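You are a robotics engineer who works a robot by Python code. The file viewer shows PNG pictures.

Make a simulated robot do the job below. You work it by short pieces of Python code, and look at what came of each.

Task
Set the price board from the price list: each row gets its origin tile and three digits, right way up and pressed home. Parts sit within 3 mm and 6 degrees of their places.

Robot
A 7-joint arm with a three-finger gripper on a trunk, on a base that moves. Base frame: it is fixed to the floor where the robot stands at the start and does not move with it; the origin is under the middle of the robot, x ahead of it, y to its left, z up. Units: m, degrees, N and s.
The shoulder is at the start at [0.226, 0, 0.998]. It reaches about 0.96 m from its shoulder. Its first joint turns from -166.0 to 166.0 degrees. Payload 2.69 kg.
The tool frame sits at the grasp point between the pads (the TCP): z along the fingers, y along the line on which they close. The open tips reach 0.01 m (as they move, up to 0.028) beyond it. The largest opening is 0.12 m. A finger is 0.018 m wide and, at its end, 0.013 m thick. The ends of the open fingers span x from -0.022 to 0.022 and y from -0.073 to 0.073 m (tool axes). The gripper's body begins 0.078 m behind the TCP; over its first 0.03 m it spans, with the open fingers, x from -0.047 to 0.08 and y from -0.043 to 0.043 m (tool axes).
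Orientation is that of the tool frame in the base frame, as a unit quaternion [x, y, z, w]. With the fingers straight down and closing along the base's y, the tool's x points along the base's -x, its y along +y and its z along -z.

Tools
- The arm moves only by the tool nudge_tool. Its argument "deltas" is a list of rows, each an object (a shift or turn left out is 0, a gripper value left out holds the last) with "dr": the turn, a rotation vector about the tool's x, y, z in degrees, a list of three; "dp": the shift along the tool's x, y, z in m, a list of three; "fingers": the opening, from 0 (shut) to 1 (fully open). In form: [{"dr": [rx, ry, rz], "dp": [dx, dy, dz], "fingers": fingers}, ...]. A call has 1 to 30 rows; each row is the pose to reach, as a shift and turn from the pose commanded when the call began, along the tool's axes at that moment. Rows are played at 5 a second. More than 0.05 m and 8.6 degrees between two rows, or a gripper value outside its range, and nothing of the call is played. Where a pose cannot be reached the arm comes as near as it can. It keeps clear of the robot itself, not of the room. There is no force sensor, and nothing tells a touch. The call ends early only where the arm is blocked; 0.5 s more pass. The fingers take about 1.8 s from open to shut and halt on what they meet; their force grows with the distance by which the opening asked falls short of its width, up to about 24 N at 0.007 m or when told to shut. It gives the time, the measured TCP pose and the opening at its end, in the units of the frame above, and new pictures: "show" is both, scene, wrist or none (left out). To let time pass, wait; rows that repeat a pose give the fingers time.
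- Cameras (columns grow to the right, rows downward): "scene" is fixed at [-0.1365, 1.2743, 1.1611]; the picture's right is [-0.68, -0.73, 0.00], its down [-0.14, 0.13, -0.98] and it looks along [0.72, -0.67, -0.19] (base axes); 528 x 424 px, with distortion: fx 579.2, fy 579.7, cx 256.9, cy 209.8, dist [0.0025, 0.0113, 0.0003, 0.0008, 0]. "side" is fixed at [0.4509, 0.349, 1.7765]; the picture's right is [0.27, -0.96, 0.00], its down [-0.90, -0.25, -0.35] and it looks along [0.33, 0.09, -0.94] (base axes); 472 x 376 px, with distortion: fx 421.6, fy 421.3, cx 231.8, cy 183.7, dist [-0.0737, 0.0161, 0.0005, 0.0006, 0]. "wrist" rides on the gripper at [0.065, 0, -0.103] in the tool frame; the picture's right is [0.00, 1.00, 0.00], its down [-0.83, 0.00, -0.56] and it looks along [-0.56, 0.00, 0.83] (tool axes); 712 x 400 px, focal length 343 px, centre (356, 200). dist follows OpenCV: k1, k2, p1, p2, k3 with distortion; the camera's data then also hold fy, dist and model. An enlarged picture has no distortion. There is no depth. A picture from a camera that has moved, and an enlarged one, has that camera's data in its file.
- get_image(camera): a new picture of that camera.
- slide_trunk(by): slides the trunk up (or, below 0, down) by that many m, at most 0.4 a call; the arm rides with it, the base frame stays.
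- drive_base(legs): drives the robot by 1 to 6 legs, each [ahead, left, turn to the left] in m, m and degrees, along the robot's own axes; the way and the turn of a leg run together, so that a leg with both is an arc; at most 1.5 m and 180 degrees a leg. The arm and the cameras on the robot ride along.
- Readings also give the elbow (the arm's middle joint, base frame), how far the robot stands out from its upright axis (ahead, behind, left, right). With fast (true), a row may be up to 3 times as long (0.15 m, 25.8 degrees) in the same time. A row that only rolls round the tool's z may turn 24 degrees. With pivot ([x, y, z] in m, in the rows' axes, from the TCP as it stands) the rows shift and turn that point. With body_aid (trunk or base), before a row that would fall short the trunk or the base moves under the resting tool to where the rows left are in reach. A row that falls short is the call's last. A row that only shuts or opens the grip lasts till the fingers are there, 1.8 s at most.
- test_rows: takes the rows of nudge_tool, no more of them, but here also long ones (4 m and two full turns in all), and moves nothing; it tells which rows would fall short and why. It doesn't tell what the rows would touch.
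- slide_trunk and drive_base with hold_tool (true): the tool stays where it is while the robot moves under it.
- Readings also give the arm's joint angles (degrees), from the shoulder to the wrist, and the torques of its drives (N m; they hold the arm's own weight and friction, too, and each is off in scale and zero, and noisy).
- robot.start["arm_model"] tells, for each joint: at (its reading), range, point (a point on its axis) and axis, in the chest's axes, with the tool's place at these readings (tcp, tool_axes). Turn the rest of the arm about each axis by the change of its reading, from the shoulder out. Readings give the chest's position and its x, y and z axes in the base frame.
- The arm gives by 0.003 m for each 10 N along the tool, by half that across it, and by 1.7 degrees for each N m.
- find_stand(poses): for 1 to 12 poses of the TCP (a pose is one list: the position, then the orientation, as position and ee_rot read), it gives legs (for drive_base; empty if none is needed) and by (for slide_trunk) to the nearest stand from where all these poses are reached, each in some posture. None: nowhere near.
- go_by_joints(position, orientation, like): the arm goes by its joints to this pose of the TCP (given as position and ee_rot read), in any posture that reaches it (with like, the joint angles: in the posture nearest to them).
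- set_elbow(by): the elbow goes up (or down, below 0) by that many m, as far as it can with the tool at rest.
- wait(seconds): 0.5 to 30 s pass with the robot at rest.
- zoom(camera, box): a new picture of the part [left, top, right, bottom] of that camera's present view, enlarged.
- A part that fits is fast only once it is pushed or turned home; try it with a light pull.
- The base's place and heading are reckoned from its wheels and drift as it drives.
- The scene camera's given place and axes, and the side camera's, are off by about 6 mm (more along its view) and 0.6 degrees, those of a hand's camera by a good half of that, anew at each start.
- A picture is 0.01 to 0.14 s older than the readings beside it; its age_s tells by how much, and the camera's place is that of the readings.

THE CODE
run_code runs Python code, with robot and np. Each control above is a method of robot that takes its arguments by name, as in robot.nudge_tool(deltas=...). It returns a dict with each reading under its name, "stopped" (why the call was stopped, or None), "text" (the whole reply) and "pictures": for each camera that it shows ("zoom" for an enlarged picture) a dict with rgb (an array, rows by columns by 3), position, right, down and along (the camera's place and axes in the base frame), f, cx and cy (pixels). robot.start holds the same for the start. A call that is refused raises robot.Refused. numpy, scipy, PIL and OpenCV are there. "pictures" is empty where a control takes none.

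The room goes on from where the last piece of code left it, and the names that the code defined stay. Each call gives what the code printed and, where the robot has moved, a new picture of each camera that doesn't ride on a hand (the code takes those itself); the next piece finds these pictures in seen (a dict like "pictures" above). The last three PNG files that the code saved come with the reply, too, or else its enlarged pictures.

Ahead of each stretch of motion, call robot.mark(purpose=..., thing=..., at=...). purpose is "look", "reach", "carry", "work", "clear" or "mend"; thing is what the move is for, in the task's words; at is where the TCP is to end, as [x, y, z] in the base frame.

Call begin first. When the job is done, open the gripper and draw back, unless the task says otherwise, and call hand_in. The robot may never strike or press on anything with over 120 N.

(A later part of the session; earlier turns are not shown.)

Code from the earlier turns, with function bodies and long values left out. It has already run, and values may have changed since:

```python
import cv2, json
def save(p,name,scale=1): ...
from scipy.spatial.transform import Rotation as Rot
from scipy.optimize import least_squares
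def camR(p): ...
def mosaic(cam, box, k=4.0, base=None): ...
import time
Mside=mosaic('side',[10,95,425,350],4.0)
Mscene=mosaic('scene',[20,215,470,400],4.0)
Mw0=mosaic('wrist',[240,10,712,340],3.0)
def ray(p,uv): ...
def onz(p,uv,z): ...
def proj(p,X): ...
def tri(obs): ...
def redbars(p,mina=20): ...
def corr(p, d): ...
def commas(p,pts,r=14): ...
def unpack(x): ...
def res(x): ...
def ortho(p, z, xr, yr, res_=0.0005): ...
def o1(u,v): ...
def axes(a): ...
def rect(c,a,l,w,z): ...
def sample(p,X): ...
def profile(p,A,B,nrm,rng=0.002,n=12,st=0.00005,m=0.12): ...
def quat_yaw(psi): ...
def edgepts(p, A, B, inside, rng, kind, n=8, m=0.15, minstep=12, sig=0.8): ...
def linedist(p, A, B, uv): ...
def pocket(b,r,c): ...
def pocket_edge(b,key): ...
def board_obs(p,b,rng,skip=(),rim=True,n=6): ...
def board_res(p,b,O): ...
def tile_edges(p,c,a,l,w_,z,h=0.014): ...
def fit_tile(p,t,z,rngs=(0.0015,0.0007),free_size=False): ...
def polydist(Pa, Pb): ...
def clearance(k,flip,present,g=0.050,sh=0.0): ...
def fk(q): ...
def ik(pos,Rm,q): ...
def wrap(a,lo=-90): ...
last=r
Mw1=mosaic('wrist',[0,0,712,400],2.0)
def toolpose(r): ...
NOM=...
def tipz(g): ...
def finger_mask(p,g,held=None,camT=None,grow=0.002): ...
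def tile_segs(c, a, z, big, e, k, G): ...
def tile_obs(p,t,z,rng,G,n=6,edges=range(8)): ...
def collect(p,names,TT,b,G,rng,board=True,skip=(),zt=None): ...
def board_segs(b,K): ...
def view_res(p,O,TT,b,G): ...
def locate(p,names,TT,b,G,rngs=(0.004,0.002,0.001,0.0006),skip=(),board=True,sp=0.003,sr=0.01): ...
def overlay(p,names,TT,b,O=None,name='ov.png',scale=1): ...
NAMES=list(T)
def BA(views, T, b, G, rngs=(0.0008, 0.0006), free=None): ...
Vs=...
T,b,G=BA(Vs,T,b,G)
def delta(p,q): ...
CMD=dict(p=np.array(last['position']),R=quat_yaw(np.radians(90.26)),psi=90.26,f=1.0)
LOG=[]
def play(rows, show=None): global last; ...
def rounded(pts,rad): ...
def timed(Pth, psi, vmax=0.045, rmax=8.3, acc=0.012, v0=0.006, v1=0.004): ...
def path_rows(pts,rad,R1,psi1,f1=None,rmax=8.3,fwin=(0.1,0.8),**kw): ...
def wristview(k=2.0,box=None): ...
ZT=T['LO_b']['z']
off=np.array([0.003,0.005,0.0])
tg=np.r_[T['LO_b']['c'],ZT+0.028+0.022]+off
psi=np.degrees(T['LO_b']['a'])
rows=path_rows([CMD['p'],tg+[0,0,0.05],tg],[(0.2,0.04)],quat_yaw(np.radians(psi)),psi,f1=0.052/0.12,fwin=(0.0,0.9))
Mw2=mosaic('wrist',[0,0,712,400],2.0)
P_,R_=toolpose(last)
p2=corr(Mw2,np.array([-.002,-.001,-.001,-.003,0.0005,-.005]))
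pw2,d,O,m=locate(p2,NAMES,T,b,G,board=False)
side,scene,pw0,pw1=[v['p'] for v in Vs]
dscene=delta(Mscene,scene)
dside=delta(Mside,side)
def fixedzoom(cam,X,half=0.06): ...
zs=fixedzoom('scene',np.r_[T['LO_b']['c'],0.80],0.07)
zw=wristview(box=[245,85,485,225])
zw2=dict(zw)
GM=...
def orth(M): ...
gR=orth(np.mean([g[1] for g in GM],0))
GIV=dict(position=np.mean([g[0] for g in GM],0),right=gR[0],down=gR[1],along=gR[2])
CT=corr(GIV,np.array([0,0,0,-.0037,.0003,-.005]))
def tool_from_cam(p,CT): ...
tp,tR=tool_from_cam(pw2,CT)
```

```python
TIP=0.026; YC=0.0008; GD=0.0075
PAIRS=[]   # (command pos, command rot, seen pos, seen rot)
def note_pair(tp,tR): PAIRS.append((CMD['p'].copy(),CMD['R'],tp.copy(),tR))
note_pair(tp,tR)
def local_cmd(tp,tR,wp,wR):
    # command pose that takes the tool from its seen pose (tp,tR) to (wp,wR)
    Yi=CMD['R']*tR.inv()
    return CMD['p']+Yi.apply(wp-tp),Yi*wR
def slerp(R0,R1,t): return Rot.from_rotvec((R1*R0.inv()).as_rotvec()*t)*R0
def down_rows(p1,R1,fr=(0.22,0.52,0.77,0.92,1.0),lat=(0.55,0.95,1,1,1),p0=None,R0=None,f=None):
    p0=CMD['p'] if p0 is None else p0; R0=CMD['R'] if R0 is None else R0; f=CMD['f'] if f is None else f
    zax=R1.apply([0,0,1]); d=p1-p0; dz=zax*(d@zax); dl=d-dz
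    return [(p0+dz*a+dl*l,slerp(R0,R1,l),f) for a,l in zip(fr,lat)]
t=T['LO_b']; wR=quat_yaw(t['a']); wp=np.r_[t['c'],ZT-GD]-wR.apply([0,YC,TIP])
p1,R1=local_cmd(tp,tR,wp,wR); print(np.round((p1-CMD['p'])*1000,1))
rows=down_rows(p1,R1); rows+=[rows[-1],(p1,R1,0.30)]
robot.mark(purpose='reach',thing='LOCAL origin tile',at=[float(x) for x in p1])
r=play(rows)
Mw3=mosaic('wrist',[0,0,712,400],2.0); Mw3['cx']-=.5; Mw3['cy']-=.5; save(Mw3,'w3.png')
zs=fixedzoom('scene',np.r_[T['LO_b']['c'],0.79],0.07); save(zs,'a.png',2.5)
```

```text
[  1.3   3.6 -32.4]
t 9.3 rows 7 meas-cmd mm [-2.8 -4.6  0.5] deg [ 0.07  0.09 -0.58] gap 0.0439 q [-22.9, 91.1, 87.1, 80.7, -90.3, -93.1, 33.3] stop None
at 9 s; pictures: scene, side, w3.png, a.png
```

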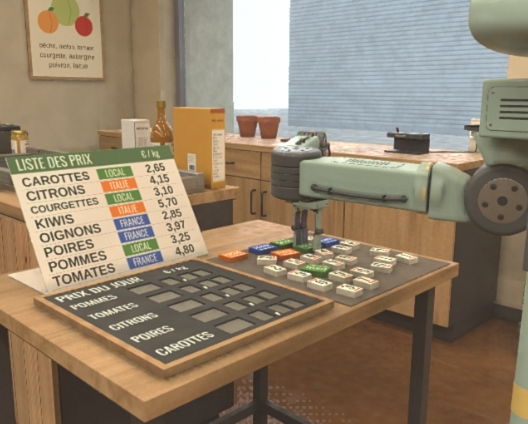

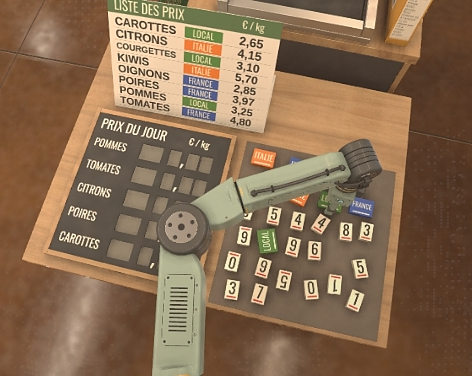

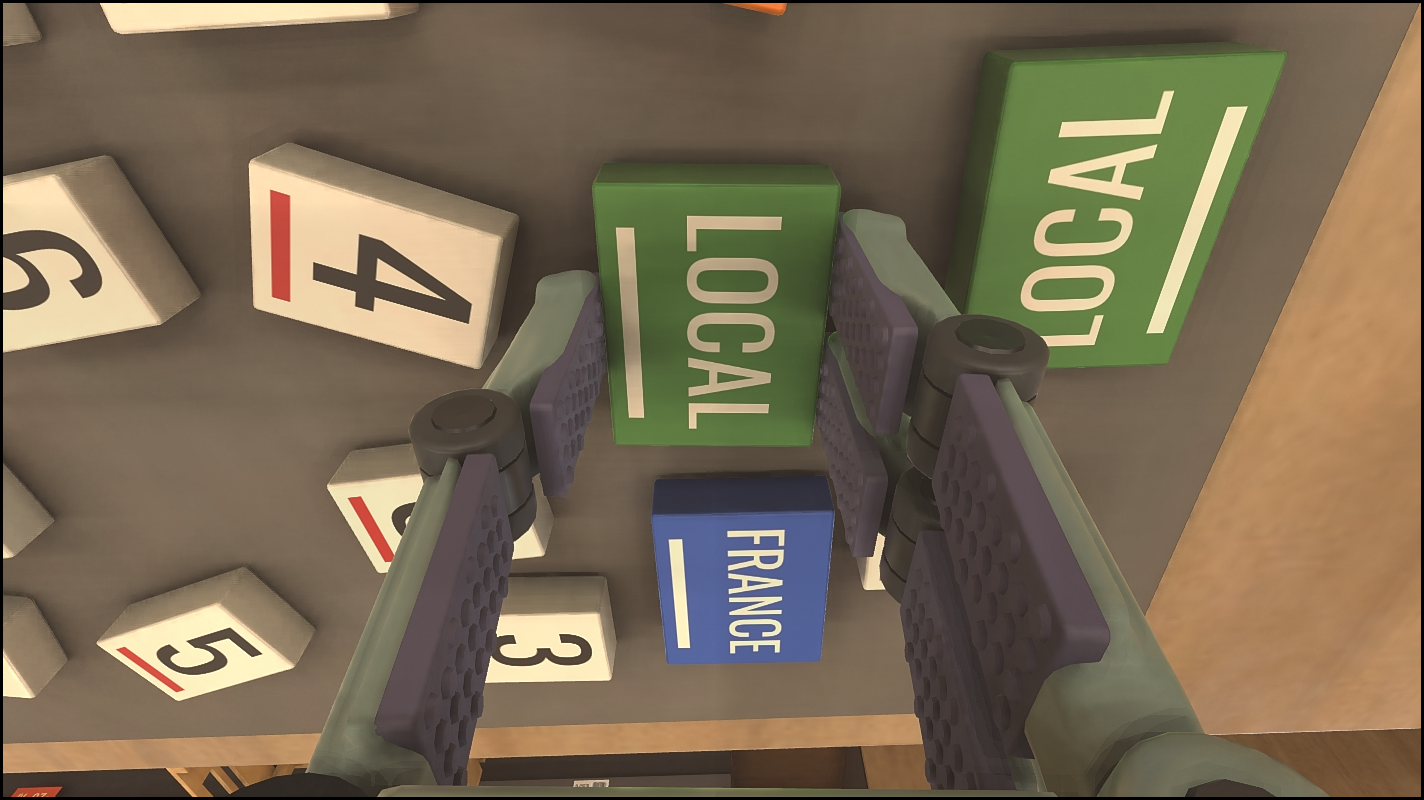

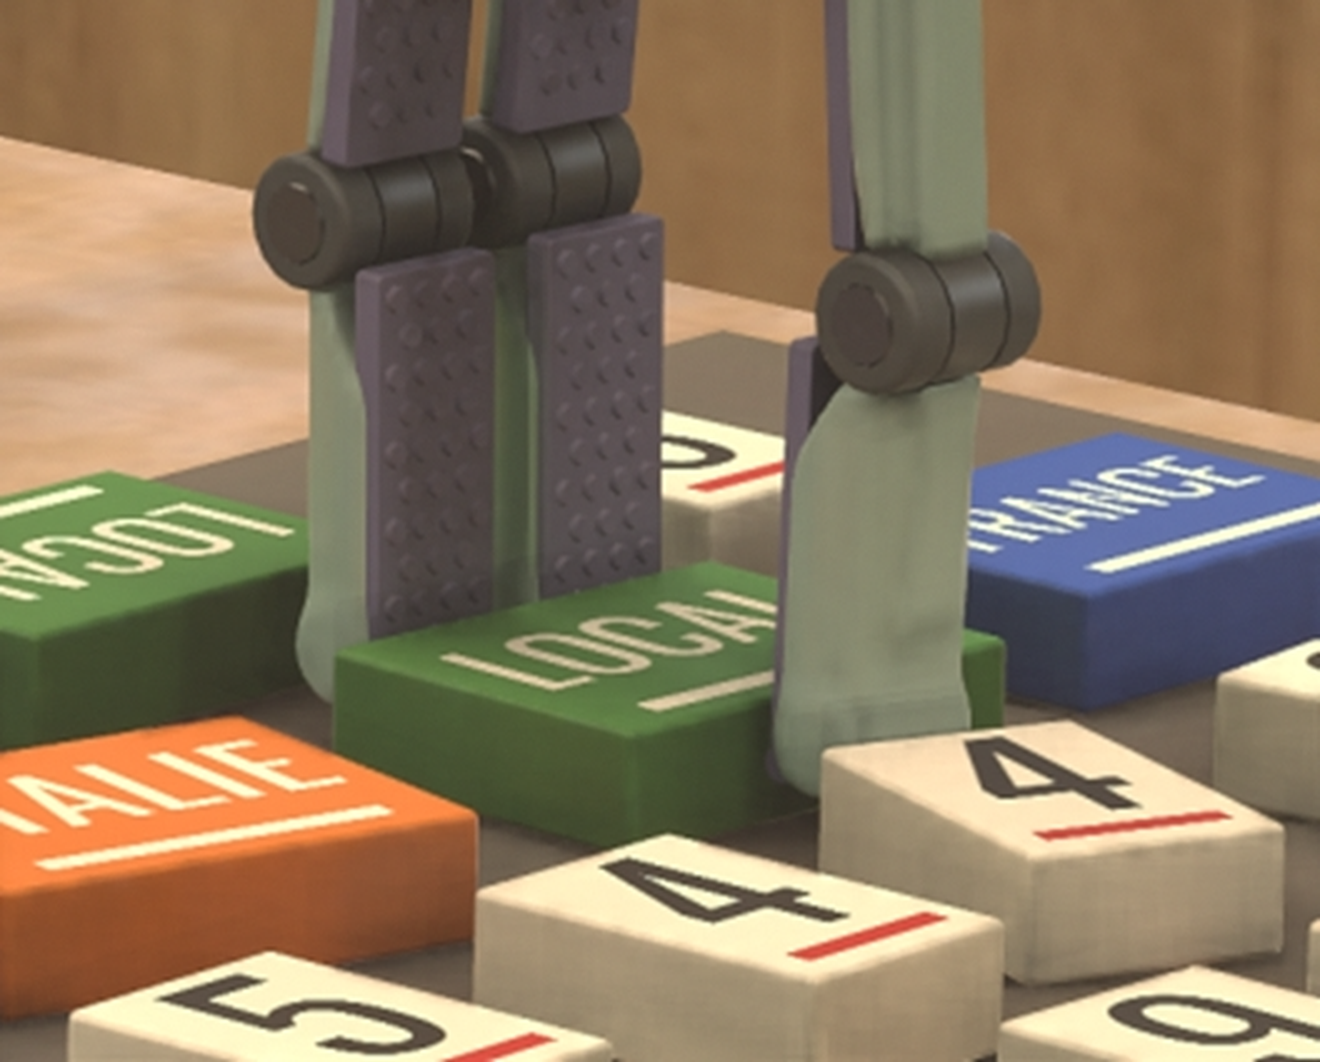

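```python
def guess(M):
    p=corr(M,np.array([0,0,0,-.0037,.0003,-.005])); p['position']=p['position']+WOFF; return p
WOFF=np.array([-.0034,-.0057,0.0001])
def prep(M,g,held=None):
    M['mask']=finger_mask(M,g,held=held,camT=CT); M['f32']=M['rgb'].astype(np.float32); return M
def boxpts(H,big,grow=0.002):
    w_=(.058 if big else .030)/2+grow
    return [H[0]+H[1].apply([su*(.022+grow),sv*w_,z]) for su in(-1,1) for sv in (-1,1) for z in (grow,-.014-grow)]
def fit_held(M,H,big,rngs=(0.002,0.001,0.0005),full=True):
    # H=(pos,rot) of the tile's top centre in the tool frame; tile axes: x up the glyph, y left, z out of its face
    base=dict(M); base.pop('mask',None); t=dict(c=np.zeros(2),a=0.,z=0.,w=.058 if big else .030)
    def cam(x):
        R=H[1]*Rot.from_rotvec(x[3:]); p_=H[0]+H[1].apply(x[:3]); q=dict(base)
        q['position']=R.inv().apply(CT['position']-p_); q['right'],q['down'],q['along']=R.inv().apply(camR(CT)); return q,p_,R
    x=np.zeros(6)
    for rng in rngs:
        q=cam(x)[0]; ob=tile_obs(q,t,0.,rng,G,n=12)
        ax=np.abs(H[1].apply([1,0,0])[1])>0.7
        ob=[o for o in ob if o[0]>=4 or (o[0]%2==1)==ax]   # not the gripped sides
        O=dict(tn=['h']*len(ob),e=np.array([o[0] for o in ob]),k=np.array([o[1] for o in ob]),uv=np.array([o[2] for o in ob]),bk=[])
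        ss=least_squares(lambda y:np.r_[view_res(cam(y)[0],O,{'h':t},b,G)/5e-5,y[:3]/.003,y[3:5]/(0.003 if full else 1e-4),y[5]/.02],x,loss='soft_l1',x_scale=1e-3); x=ss.x
    q,p_,R=cam(x)
    return (p_,R),len(ob),np.median(np.abs(ss.fun[:-6]))*.05,q,O
def H0(rel): return (np.array([0,YC,TIP-GD]),quat_yaw(np.radians(rel)).inv())
def showH(H,rel): return np.round(H[0]*1000,2),np.round((H[1]*H0(rel)[1].inv()).as_rotvec(degrees=True),2)
prep(Mw3,.044,boxpts(H0(0),True))
ONMAT=[k for k in NAMES if k!='LO_b']
pw3,d,O,m=locate(guess(Mw3),ONMAT,T,b,G,board=False); print(np.round(d*1000,2),m,len(O['uv']))
tp3,tR3=tool_from_cam(pw3,CT); print('seen-wanted',np.round((tp3-wp)*1000,2),(tR3*wR.inv()).as_rotvec(degrees=True))
H,n_,m_,q,O=fit_held(Mw3,H0(0),True); print(showH(H,0),n_,m_)
print('tile in world',tp3+tR3.apply(H[0]),(tR3*H[1]).as_rotvec(degrees=True),T['LO_b'])
note_pair(tp3,tR3)
```

```text
[ 0.39  0.28 -0.39  0.1   0.55  0.54] 0.040625645861992236 129
seen-wanted [-1.62 -0.55 -0.76] [ 0.28198736 -0.20098064 -0.03996052]
(array([ 0.99,  1.  , 16.95]), array([ 0.21, -0.09,  0.01])) 52 0.02339592124782583
tile in world [0.82336469 0.20236703 0.77934032] [ 0.20085948  0.01289764 -1.48305447] {'c': array([0.8247004 , 0.20184896]), 'a': np.float64(-0.025000228015848912), 'z': np.float64(0.7785408022208598), 'w': 0.058, 'l': 0.044}
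at 9 s; pictures: none, as the robot has not moved
```

```python
def Yfit(at=None):
    Ry=Rot.concatenate([s_[3]*s_[1].inv() for s_ in PAIRS]).mean()
    E=np.array([s_[2]-Ry.apply(s_[0]) for s_ in PAIRS]); w_=np.ones(len(E))
    if at is not None: w_=1/(0.06**2+np.array([np.sum((s_[2][:2]-at[:2])**2) for s_ in PAIRS]))**2
    return Ry,(E*w_[:,None]).sum(0)/w_.sum()
def to_cmd(wp,wR):
    Ry,ty=Yfit(wp); return Ry.inv().apply(wp-ty),Ry.inv()*wR
def psi_of(R):
    y=R.apply([0,1,0]); return wrap(np.degrees(np.arctan2(y[1],y[0])),-80)
def place_pose(r_,c_,H,h):
    # tool pose with the tile's underside h above the board's face
    cen=pocket(b,r_,c_)[0]; Rw=Rot.from_rotvec([0,0,b[2]])*H[1].inv()
    return np.r_[cen,b[3]+0.014+h]-Rw.apply(H[0]),Rw
wp,wR=place_pose(0,0,H,0.008); p1,R1=to_cmd(wp,wR)
zc=CMD['p'][2]+0.045
rows=path_rows([CMD['p'],np.r_[CMD['p'][:2],zc],np.r_[p1[:2],zc],p1],[(0.025,0.05),(0.06,0.022)],R1,psi_of(R1))
print(len(rows)); print(np.round([r_[0] for r_ in rows],3))
robot.mark(purpose='carry',thing='LOCAL origin tile',at=[float(x) for x in p1])
r=play(rows)
Mw4=mosaic('wrist',[0,0,712,400],2.0); Mw4['cx']-=.5; Mw4['cy']-=.5
prep(Mw4,.044,boxpts(H,True))
pw4,d,O,m=locate(guess(Mw4),[],T,b,G,rngs=(.002,.001,.0006)); print(np.round(d*1000,2),m,len(O['buv'])); overlay(pw4,[],T,b,O)
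tp,tR=tool_from_cam(pw4,CT); print('seen-wanted',np.round((tp-wp)*1000,2),(tR*wR.inv()).as_rotvec(degrees=True)); note_pair(tp,tR)
H2,n_,m_,q,O=fit_held(Mw4,H,True); print(showH(H2,0),n_,m_)
save(Mw4,'w4.png')
```

```text
15
[[0.829 0.21  0.808]
 [0.829 0.216 0.83 ]
 [0.829 0.248 0.841]
 [0.829 0.291 0.841]
 [0.829 0.335 0.841]
 [0.829 0.379 0.841]
 [0.83  0.423 0.841]
 [0.83  0.467 0.841]
 [0.83  0.511 0.841]
 [0.83  0.555 0.841]
 [0.83  0.599 0.841]
 [0.83  0.642 0.841]
 [0.83  0.674 0.836]
 [0.83  0.689 0.822]
 [0.83  0.689 0.813]]
t 12.7 rows 15 meas-cmd mm [ 1.  -4.7 -0.8] deg [-0.04  0.03 -0.56] gap 0.0439 q [-60.4, 90.8, 83.8, 65.3, -88.0, -95.7, 82.6] stop None
[ 0.73 -0.86 -1.16  0.32  1.79  0.04] 0.039628781503228655 203
seen-wanted [-1.41 -1.47 -2.73] [-0.01369439 -0.05151704 -0.03327694]
(array([ 1.02,  1.01, 16.85]), array([ 0.2 , -0.18,  0.03])) 52 0.027409126309556886
at 13 s; pictures: scene, side, ov.png, w4.png
```

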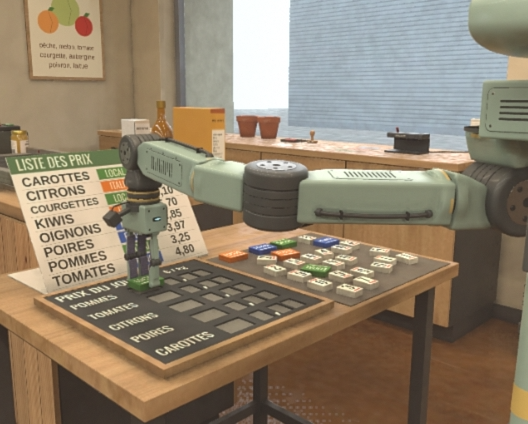

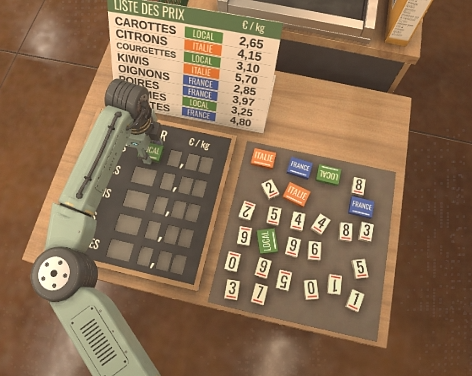

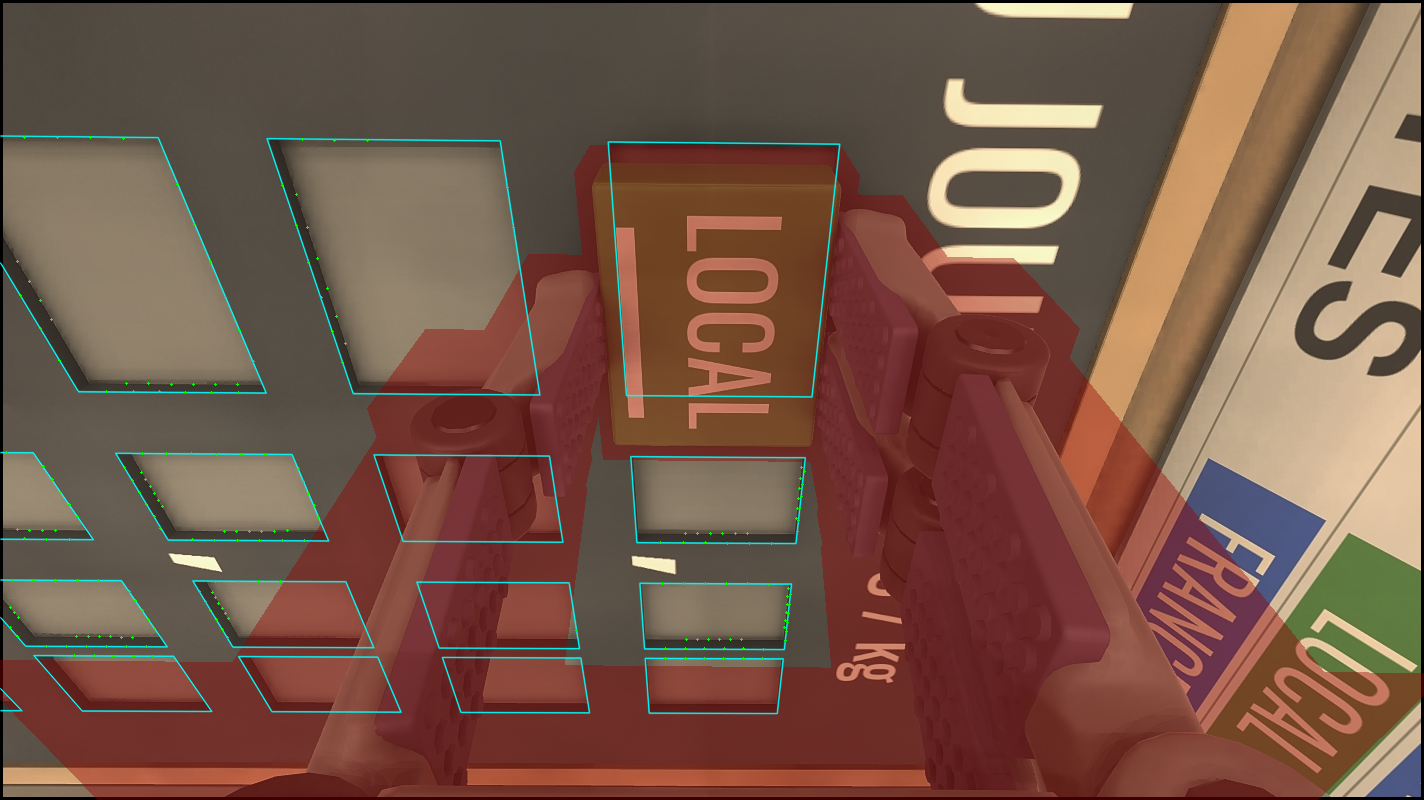

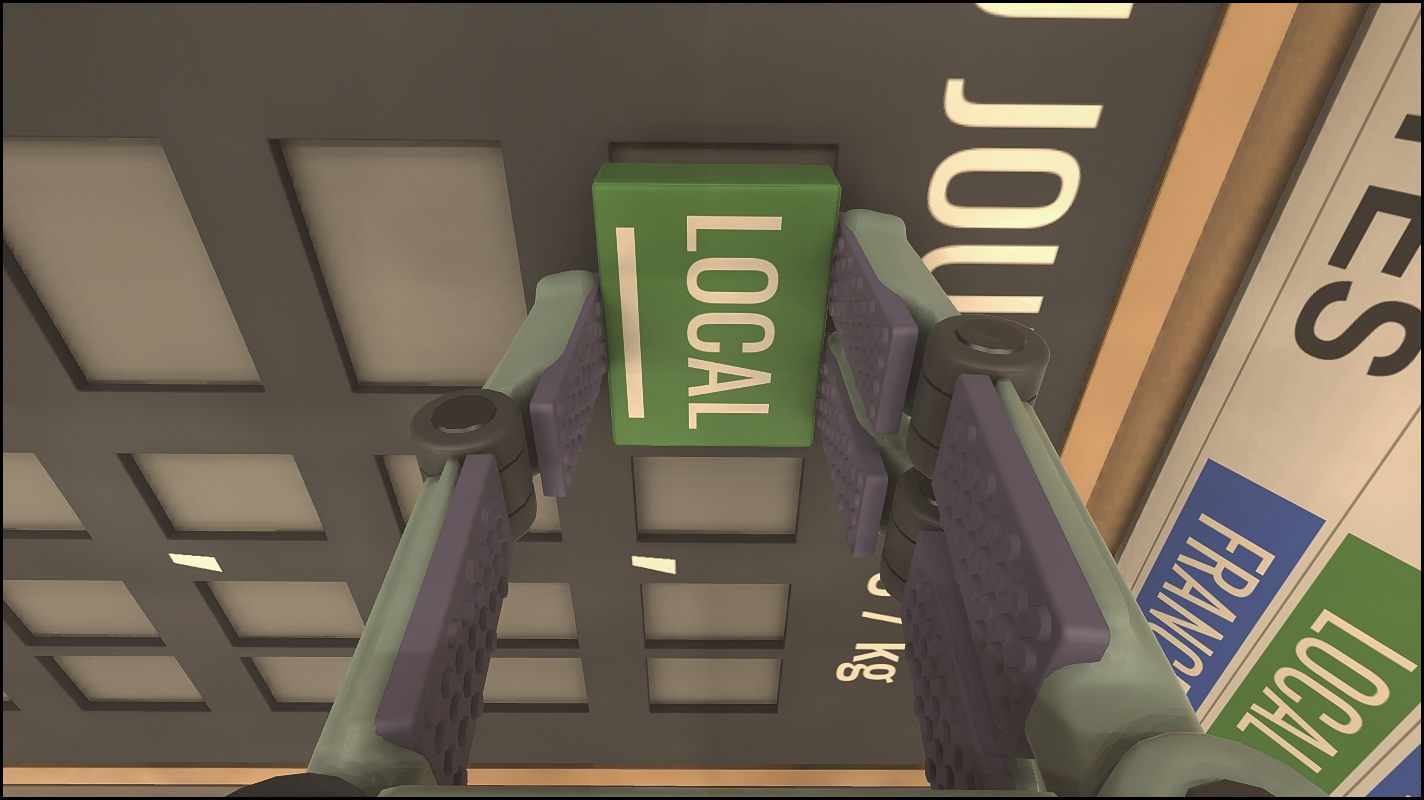

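```python
def finger_mask(p,g,held=None,camT=None,grow=0.0015):
    c=dict(NOM if camT is None else camT); c.update(f=p['f'],cx=p['cx'],cy=p['cy'])
    m=np.zeros(p['rgb'].shape[:2],np.uint8); zt=tipz(g)-0.0015
    def hull(pts):
        pts=np.array(pts)+[0,YC,0]; d=(pts-c['position'])@c['along']; pts=pts[d>0.005]
        cv2.fillConvexPoly(m,cv2.convexHull(np.clip(proj(c,pts),-20000,20000).astype(np.int32)),1)
    for xc,sg in ((0,-1),(.013,1),(-.013,1)):
        X=(xc-.009-grow,xc+.009+grow)
        hull([[x,sg*y,z] for x in X for y in (g/2-grow*0.5,g/2+.013+grow) for z in (zt+grow,zt-.045)])
        hull([[x,sg*y,z] for x in (X[0]-.001,X[1]+.001) for y in (g/2-grow*0.5,g/2+.019+grow) for z in (zt-.037,zt-.054)])
        hull([[x,sg*y,z] for x in X for y,z in ((g/2-.001,zt-.045),(g/2+.018,zt-.05),(.018,-.078),(.038,-.078))])
    v0=int(p['cy']+p['f']*190/342.8)
    if v0<m.shape[0]: m[max(v0,0):]=1
    if held is not None: hull(np.array(held)-[0,YC,0])
    return m>0
def board_obs(p,b,rng,skip=(),rim=True,n=7):
    O=[]; Hh,Ww=p['rgb'].shape[:2]
    for r in range(5):
        for c in range(4):
            if (r,c) in skip: continue
            uv=proj(p,np.r_[pocket(b,r,c)[0],b[3]])[0]
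            if not(-200<uv[0]<Ww+200 and -200<uv[1]<Hh+200): continue
            for e in range(4):
                A,B,I=pocket_edge(b,(r,c,e,0)); inn=I-(A+B)/2; inn/=np.linalg.norm(inn)
                vv=np.array(p['position'])-A; far=(vv@inn)/vv[2]
                if far<=-0.3: O+=[((r,c,e,0),q) for q in edgepts(p,A,B,I,rng,1,n=n,minstep=7)]
                elif far<=0.0:
                    if rng<0.0011: O+=[((r,c,e,0),q) for q in edgepts(p,A,B,I,rng,0,n=n,minstep=7)]
                elif far>0.15:
                    A2,B2,I2=pocket_edge(b,(r,c,e,1)); mm=0.3 if far>1 or abs(vv[0])+abs(vv[1])>1.5*vv[2] else 0.2
                    O+=[((r,c,e,1),q) for q in edgepts(p,A2,B2,I2,rng,1,n=n,m=mm)]
                    if rim and rng<0.0011: O+=[((r,c,e,0),q) for q in edgepts(p,A,B,I,rng,-1,n=n,minstep=6)]
    return O
for pw,g_,hb in ((pw2,.052,None),(pw3,.044,boxpts(H,True,.001)),(pw4,.044,boxpts(H,True,.001))): pw['mask']=finger_mask(pw,g_,hb,CT)
Vs=Vs[:4]+[dict(p=pw2,names=NAMES,board=False,sig=.4e-4),dict(p=pw3,names=ONMAT,board=False,sig=.4e-4),dict(p=pw4,names=[],sig=.4e-4)]
T,b,G=BA(Vs,T,b,G,rngs=(0.0006,))
print([round(v['res'],3) for v in Vs]); print(np.round(b*1000,2)); print(np.round(G*1000,2)); print(T['LO_b'])
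for v,M in zip(Vs,(Mside,Mscene,Mw0,Mw1,Mw2,Mw3,Mw4)): print(np.round((v['p']['position']-M['position'])*1000,2),np.round(delta(M,v['p'])*1000,2))
side,scene,pw0,pw1,pw2,pw3,pw4=[v['p'] for v in Vs]; dscene=delta(Mscene,scene); dside=delta(Mside,side); ZT=T['LO_b']['z']
for M,pw in ((Mw3,pw3),(Mw4,pw4)):
    H2,n_,m_,q,O=fit_held(M,H,True); tp,tR=tool_from_cam(pw,CT); print(showH(H2,0),n_,m_,'world',np.round(tp+tR.apply(H2[0]),5),np.round((tR*H2[1]).as_rotvec(degrees=True),2))
print(pocket(b,0,0),np.degrees(b[2]))
zw=wristview(box=[270,45,450,146]); save(zw,'b.png',2)
zs=fixedzoom('scene',np.r_[pocket(b,0,0)[0],0.785],0.07); save(zs,'a.png',2.5)
```

```text
[np.float64(0.052), np.float64(0.038), np.float64(0.033), np.float64(0.047), np.float64(0.023), np.float64(0.025), np.float64(0.029)]
[ 698.28  676.29   40.55  775.31    3.61   66.    -64.   -111.99 -147.98
   45.06   59.12   31.07]
[-16.51  21.7    3.31 -16.51  42.03   3.31   0.89   0.15  -0.65  43.82
  29.86  57.6 ]
{'c': array([0.82473246, 0.20180203]), 'a': np.float64(-0.025909999296823704), 'z': np.float64(0.778573963972387), 'w': 0.058, 'l': 0.044}
[-3.29  0.1   6.33] [-0.98  0.76 -7.02 -0.56 -5.    3.75]
[ 2.78 -1.25 -0.06] [-0.97 -0.5   2.85 -7.13  2.53 -3.48]
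[-0.97 -2.1   0.08] [-2.09 -0.77 -0.61 -1.82  0.38 -6.08]
[-3.24 -5.68  0.23] [-5.67 -2.58 -1.98 -4.03  0.71 -4.26]
[-3.45 -5.76  0.04] [-3.29  4.88  3.23 -3.71 -0.16 -5.17]
[-2.93 -5.8   0.57] [-2.81  5.21  2.75 -3.51  0.44 -4.55]
[-2.68 -4.36  0.62] [-2.87  3.87  1.83 -3.2   1.88 -4.88]
(array([ 0.89,  0.99, 17.1 ]), array([ 0.32, -0.13,  0.03])) 52 0.020257431441365208 world [0.82338 0.20221 0.77918] [ 0.16  0.14 -1.51]
(array([ 0.96,  1.01, 16.92]), array([ 0.22, -0.16,  0.03])) 52 0.022893112310648774 world [0.82881 0.68011 0.79465] [-0.08 -0.04  2.26]
(array([0.83016873, 0.68163888]), np.float64(0.04506163398993722), np.float64(0.05911933481141667)) 2.3231733621462403
at 13 s; pictures: b.png, a.png
```

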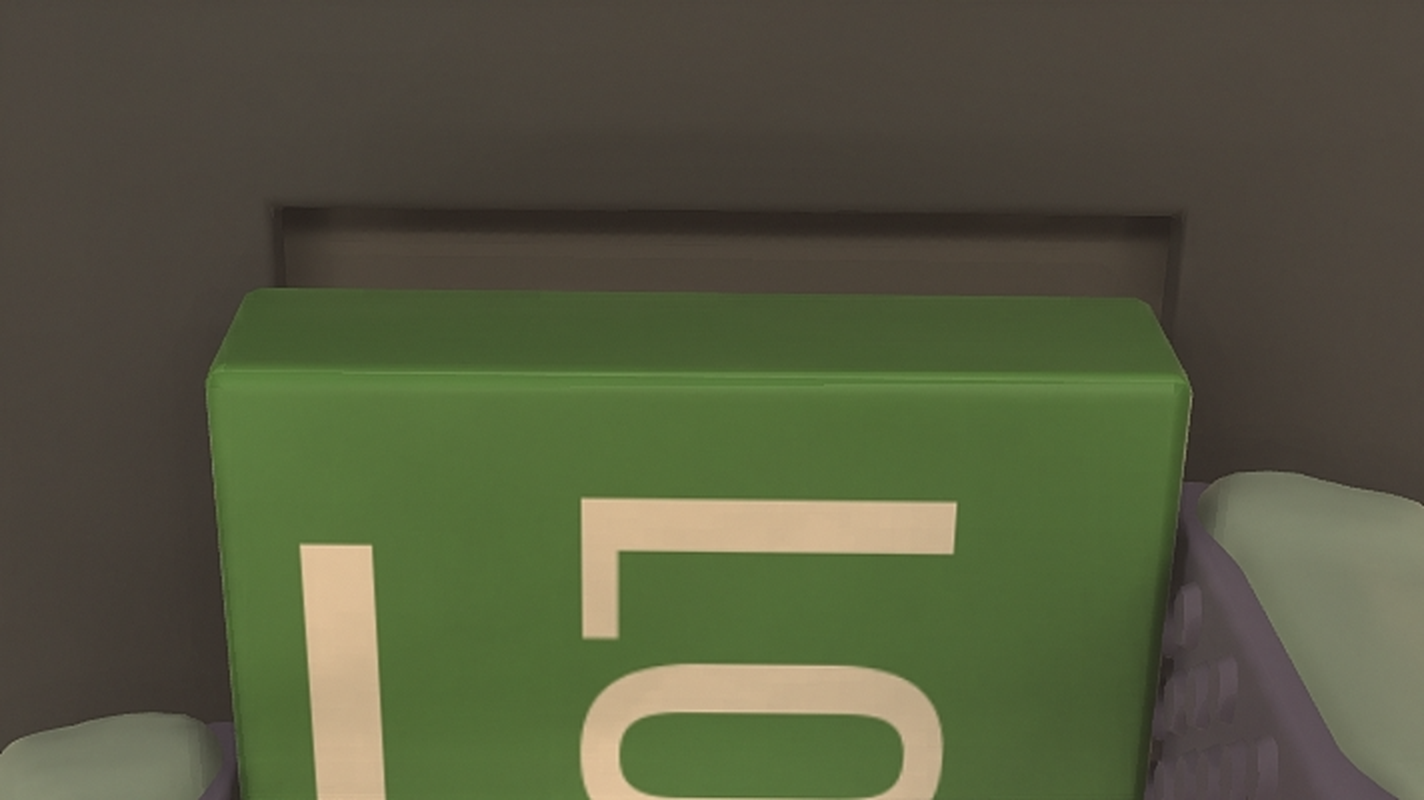

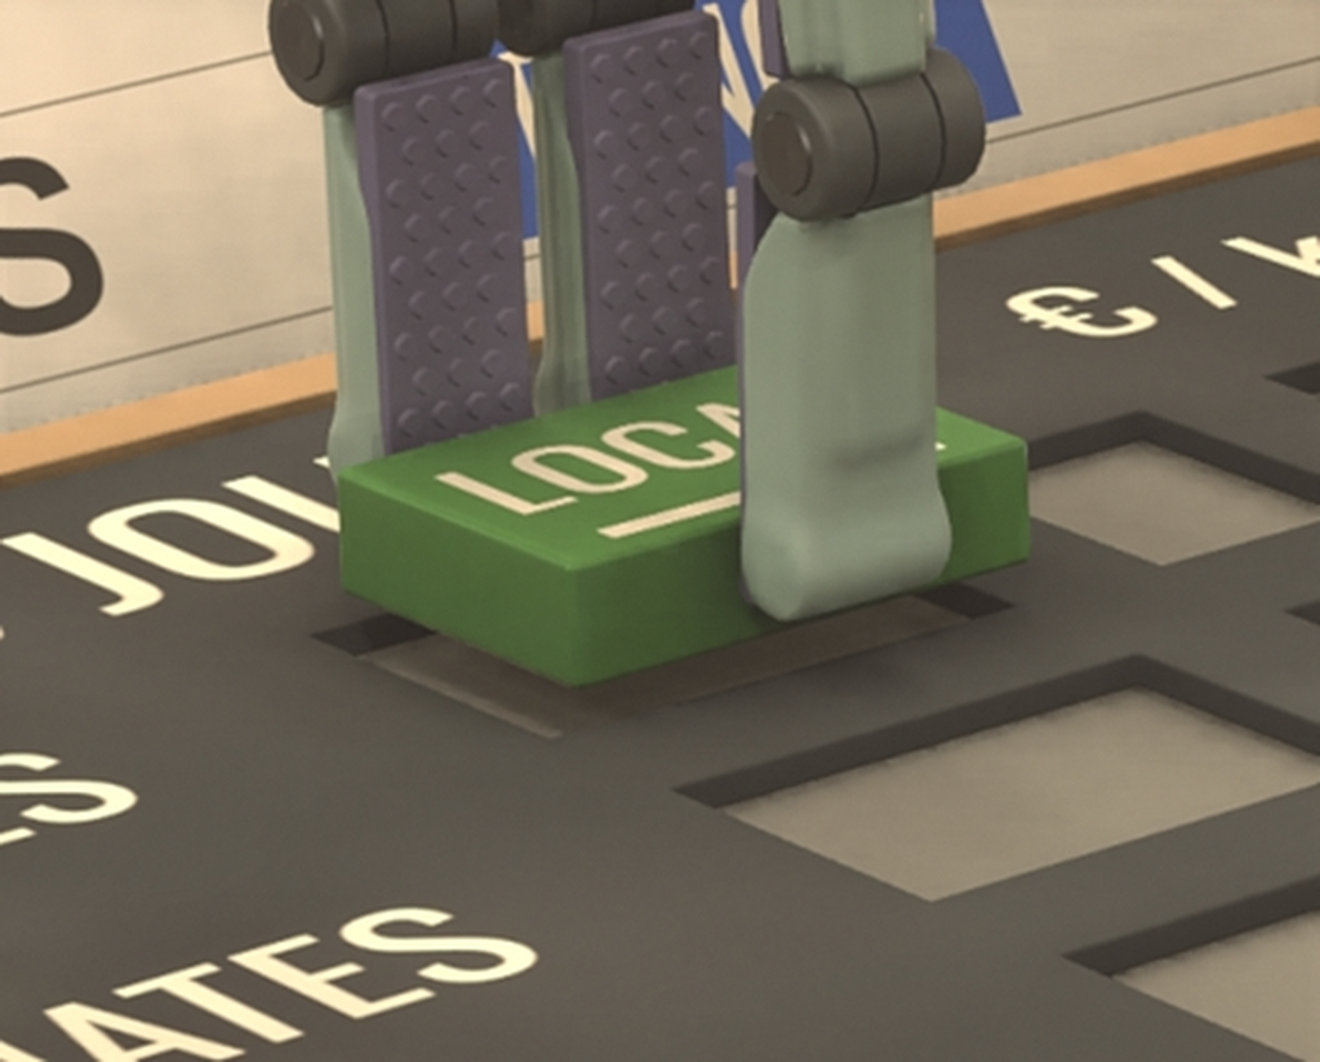

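```python
PLACED={}   # name -> (row, col)
def snap():
    M=mosaic('wrist',[0,0,712,400],2.0,base=robot.start['pictures']['wrist']); M['cx']-=.5; M['cy']-=.5; M['f32']=M['rgb'].astype(np.float32); return M
def tile_masks(p,names):
    # silhouettes of tiles, to keep them out of the pocket edges
    m=np.zeros(p['rgb'].shape[:2],np.uint8)
    for k in names:
        t=T[k]; Q=np.vstack([rect(t['c'],t['a'],.047,t['w']+.003,z) for z in (t['z']+.001,t['z']-.011)])
        if ((Q-p['position'])@p['along']).min()>0.01: cv2.fillConvexPoly(m,cv2.convexHull(np.clip(proj(p,Q),-20000,20000).astype(np.int32)),1)
    return m>0
def collect(p,names,TT,b,G,rng,board=True,skip=(),zt=None):
    O=dict(tn=[],e=[],k=[],uv=[])
    for nm in names:
        for e,k,q in tile_obs(p,TT[nm],TT[nm]['z'],rng,G):
            O['tn'].append(nm);O['e'].append(e);O['k'].append(k);O['uv'].append(q)
    for kk in ('e','k','uv'): O[kk]=np.array(O[kk])
    Ob=[]
    if board:
        pb=dict(p)
        if PLACED: pb['mask']=tile_masks(p,PLACED)|p.get('mask',False)
        Ob=board_obs(pb,b,rng,skip=skip)
    O['bk']=np.array([k for k,_ in Ob]).reshape(-1,4); O['buv']=np.array([q for _,q in Ob])
    return O
LOOSE=[k for k in NAMES if k!='LO_b']
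S={}
def see(g,H=None,big=False,rngs=(.0025,.0012,.0006),pair=True):
    M=snap(); M['mask']=finger_mask(M,g,None if H is None else boxpts(H,big,.001),CT)
    pw,d,O,m=locate(guess(M),LOOSE+list(PLACED),T,b,G,rngs=rngs,skip=tuple(PLACED.values()),sp=.0015,sr=.003)
    tp,tR=tool_from_cam(pw,CT)
    if pair: note_pair(tp,tR)
    S.update(M=M,pw=pw,O=O,tp=tp,tR=tR,d=d)
    Ry,ty=Yfit()
    print('  seen: fit',np.round(d*1000,1),'res %.3f'%m,'n',len(O['uv']),len(O['buv']),'| vs cmd',np.round((tp-Ry.apply(CMD['p'])-ty)*1000,2),np.round((tR*(Ry*CMD['R']).inv()).as_rotvec(degrees=True),2))
    return M,tp,tR
def tile_err(r_,c_,H,tp,tR):
    bot=tp+tR.apply(H[0]+H[1].apply([0,0,-.014])); u,v=axes(b[2]); e=bot[:2]-pocket(b,r_,c_)[0]
    rv=(Rot.from_rotvec([0,0,-b[2]])*tR*H[1]).as_rotvec(degrees=True)
    return np.array([e@u,e@v,bot[2]-b[3]])*1000,rv
def see_held(r_,c_,g,big,rel,**kw):
    global H
    M,tp,tR=see(g,H,big,**kw); H,n_,m_,q,O=fit_held(M,H,big,rngs=(.0012,.0005)); e,rv=tile_err(r_,c_,H,tp,tR); S.update(e=e,rv=rv,Oh=O)
    print('  held',*showH(H,rel),n_,'%.3f'%m_,'| tile vs pocket mm',np.round(e,2),'deg',np.round(rv,2))
    return tp,tR,e,rv
H=H2; tp,tR=tool_from_cam(pw4,CT)
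wp,wR=place_pose(0,0,H,0.0018); p1,R1=local_cmd(tp,tR,wp,wR); print(np.round((p1-CMD['p'])*1000,2))
robot.mark(purpose='carry',thing='LOCAL origin tile',at=[float(x) for x in p1])
r=play(down_rows(p1,R1,fr=(0.5,1),lat=(0.8,1)))
tp,tR,e,rv=see_held(0,0,.044,True,0)
```

```text
[ 1.35  1.51 -3.54]
t 13.3 rows 2 meas-cmd mm [ 0.7 -4.9 -2. ] deg [-0.03 -0.09 -0.71] gap 0.0439 q [-60.1, 90.5, 83.9, 64.5, -87.7, -95.4, 83.1] stop None
  seen: fit [ 0.  -0.5 -0.6  2.2  0.6 -0.3] res 0.034 n 0 376 | vs cmd [-0.66 -0.14 -1.55] [-0.05 -0.08 -0.09]
  held [ 0.93  1.   16.99] [ 0.21 -0.22  0.03] 52 0.021 | tile vs pocket mm [0.33 0.73 1.32] deg [-0.14 -0.08 -0.07]
at 13 s; pictures: scene, side, 120_zoom.png, 121_zoom.png, 122_zoom.png
```

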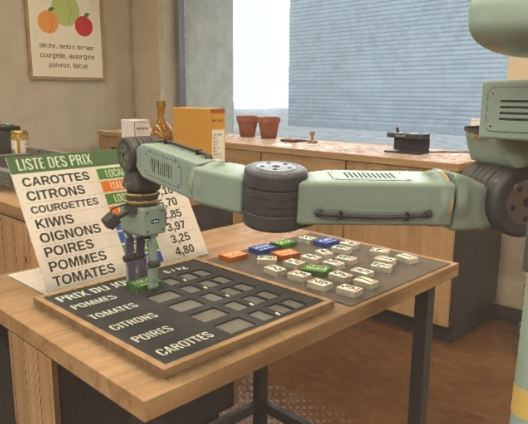

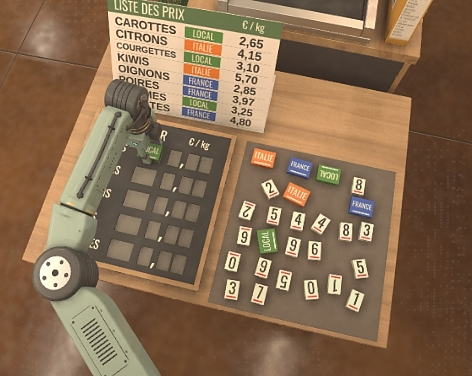

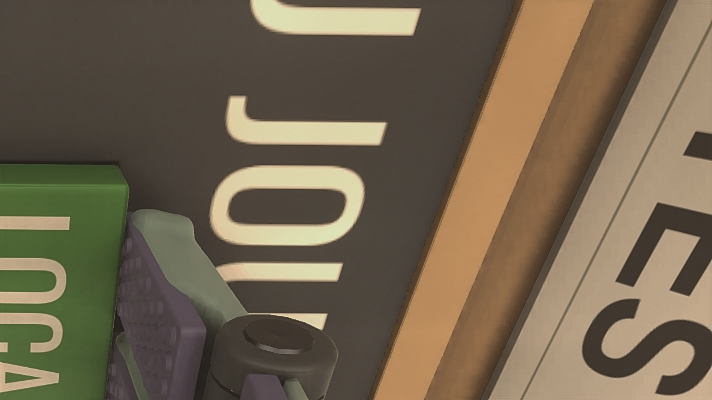

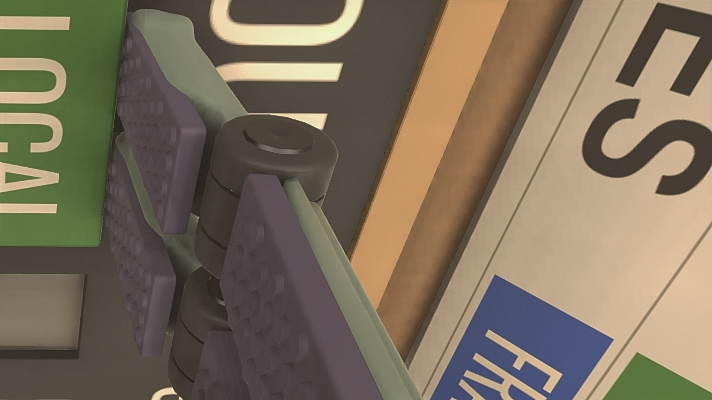

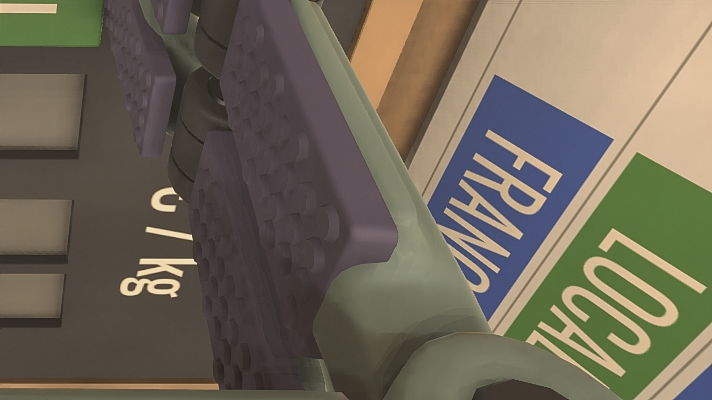

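```python
wp,wR=place_pose(0,0,H,-0.0033); p1,R1=local_cmd(tp,tR,wp,wR); print(np.round((p1-CMD['p'])*1000,2))
robot.mark(purpose='carry',thing='LOCAL origin tile',at=[float(x) for x in p1])
r=play(down_rows(p1,R1,fr=(0.1,0.5,1),lat=(1,1,1)))
print(r['joint torques'])
time.sleep(1.0)
tp,tR,e,rv=see_held(0,0,.044,True,0)
zs=fixedzoom('scene',np.r_[pocket(b,0,0)[0],0.785],0.07); save(zs,'a.png',2)
save(S['M'],'w.png')
```

```text
[-0.25 -0.82 -4.62]
t 14.3 rows 3 meas-cmd mm [ 1.2 -2.8 -0.1] deg [-0.08 -0.26 -0.62] gap 0.0439 q [-60.2, 91.2, 85.3, 64.5, -89.0, -94.5, 83.0] stop None
[0.0, 21.78, -8.95, -0.26, 0.08, 0.09, 0.12]
  seen: fit [ 1.6 -0.5 -0.3 -0.2 -0.9  0.1] res 0.035 n 0 371 | vs cmd [-0.34  0.5  -0.08] [-0.15 -0.17 -0.1 ]
  held [ 0.9   0.99 17.07] [ 0.2  -0.28  0.02] 52 0.019 | tile vs pocket mm [ 0.44  0.62 -2.08] deg [-0.2  -0.14 -0.03]
at 14 s; pictures: scene, side, a.png, w.png
```

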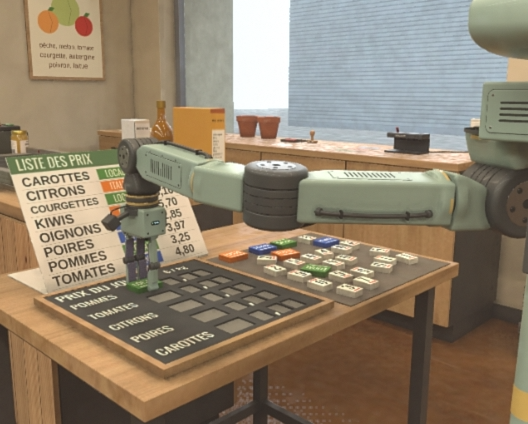

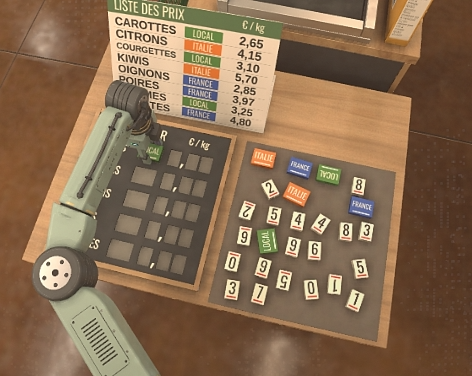

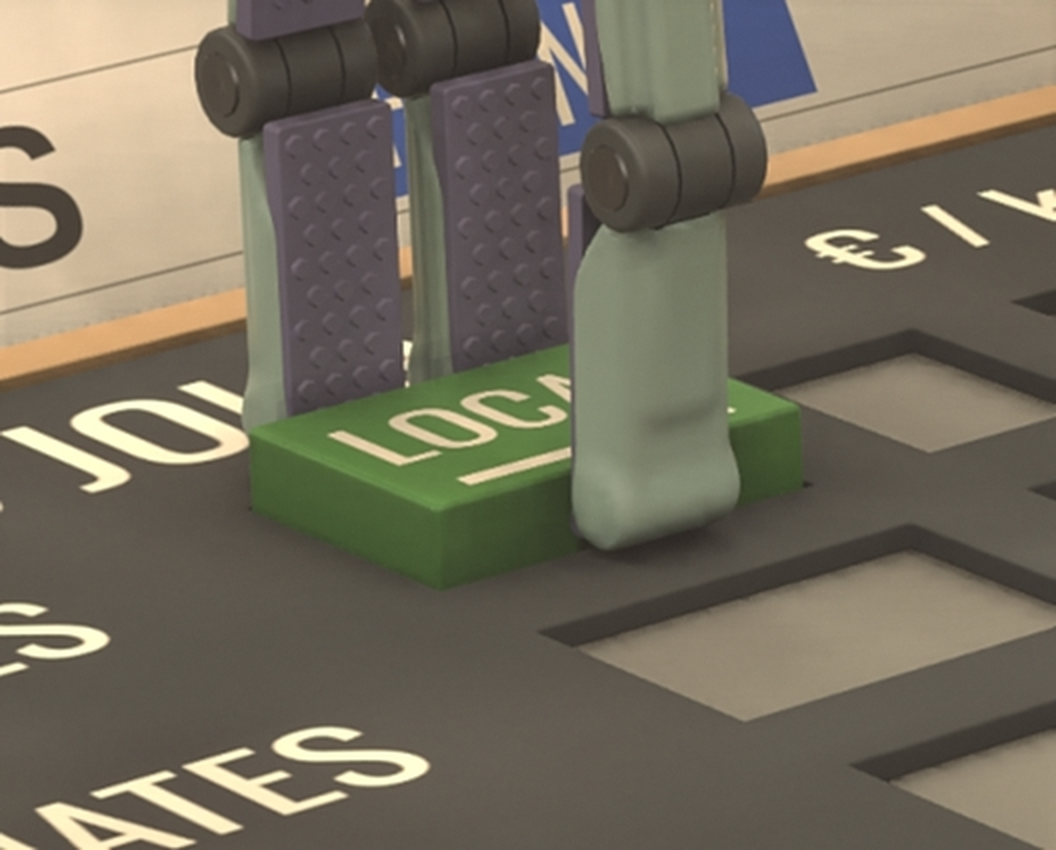

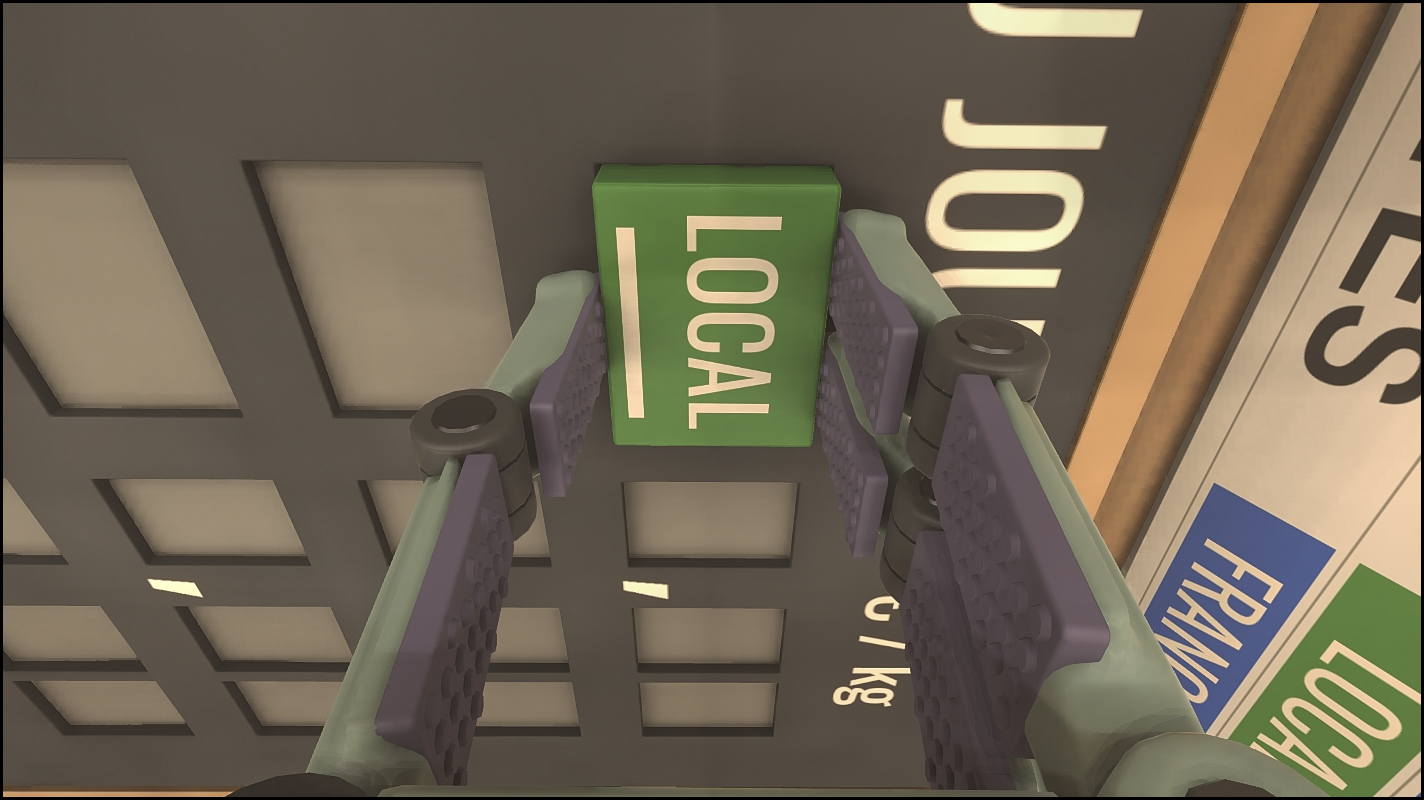

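```python
wp,wR=place_pose(0,0,H,-0.0037-0.005); p1,R1=local_cmd(tp,tR,wp,wR); R1=CMD['R']; print(np.round((p1-CMD['p'])*1000,2))
robot.mark(purpose='work',thing='LOCAL origin tile',at=[float(x) for x in p1])
r=play(down_rows(p1,R1,fr=(0.4,0.8,1),lat=(1,1,1)))
print(r['joint torques'])
time.sleep(1.0)
tp,tR,e,rv=see_held(0,0,.044,True,0,pair=False)
zs=fixedzoom('scene',np.r_[pocket(b,0,0)[0],0.785],0.07); save(zs,'a.png',2)
```

```text
[-0.35 -0.74 -6.63]
t 15.2 rows 3 meas-cmd mm [ 0.5 -3.3  5.4] deg [ 0.08 -0.25 -0.62] gap 0.0439 q [-60.1, 91.0, 85.3, 64.5, -88.7, -94.5, 83.0] stop None
[0.32, 16.37, -5.7, -0.8, -0.09, 0.03, 0.13]
  seen: fit [ 1.4 -0.3 -0.5  1.1  0.6 -0.4] res 0.032 n 0 365 | vs cmd [-0.3   0.92  5.56] [-0.03 -0.12 -0.1 ]
  held [ 0.85  0.99 17.17] [ 0.25 -0.33  0.01] 52 0.020 | tile vs pocket mm [ 0.06  0.34 -3.16] deg [-0.13 -0.04 -0.02]
at 15 s; pictures: scene, side, a.png
```

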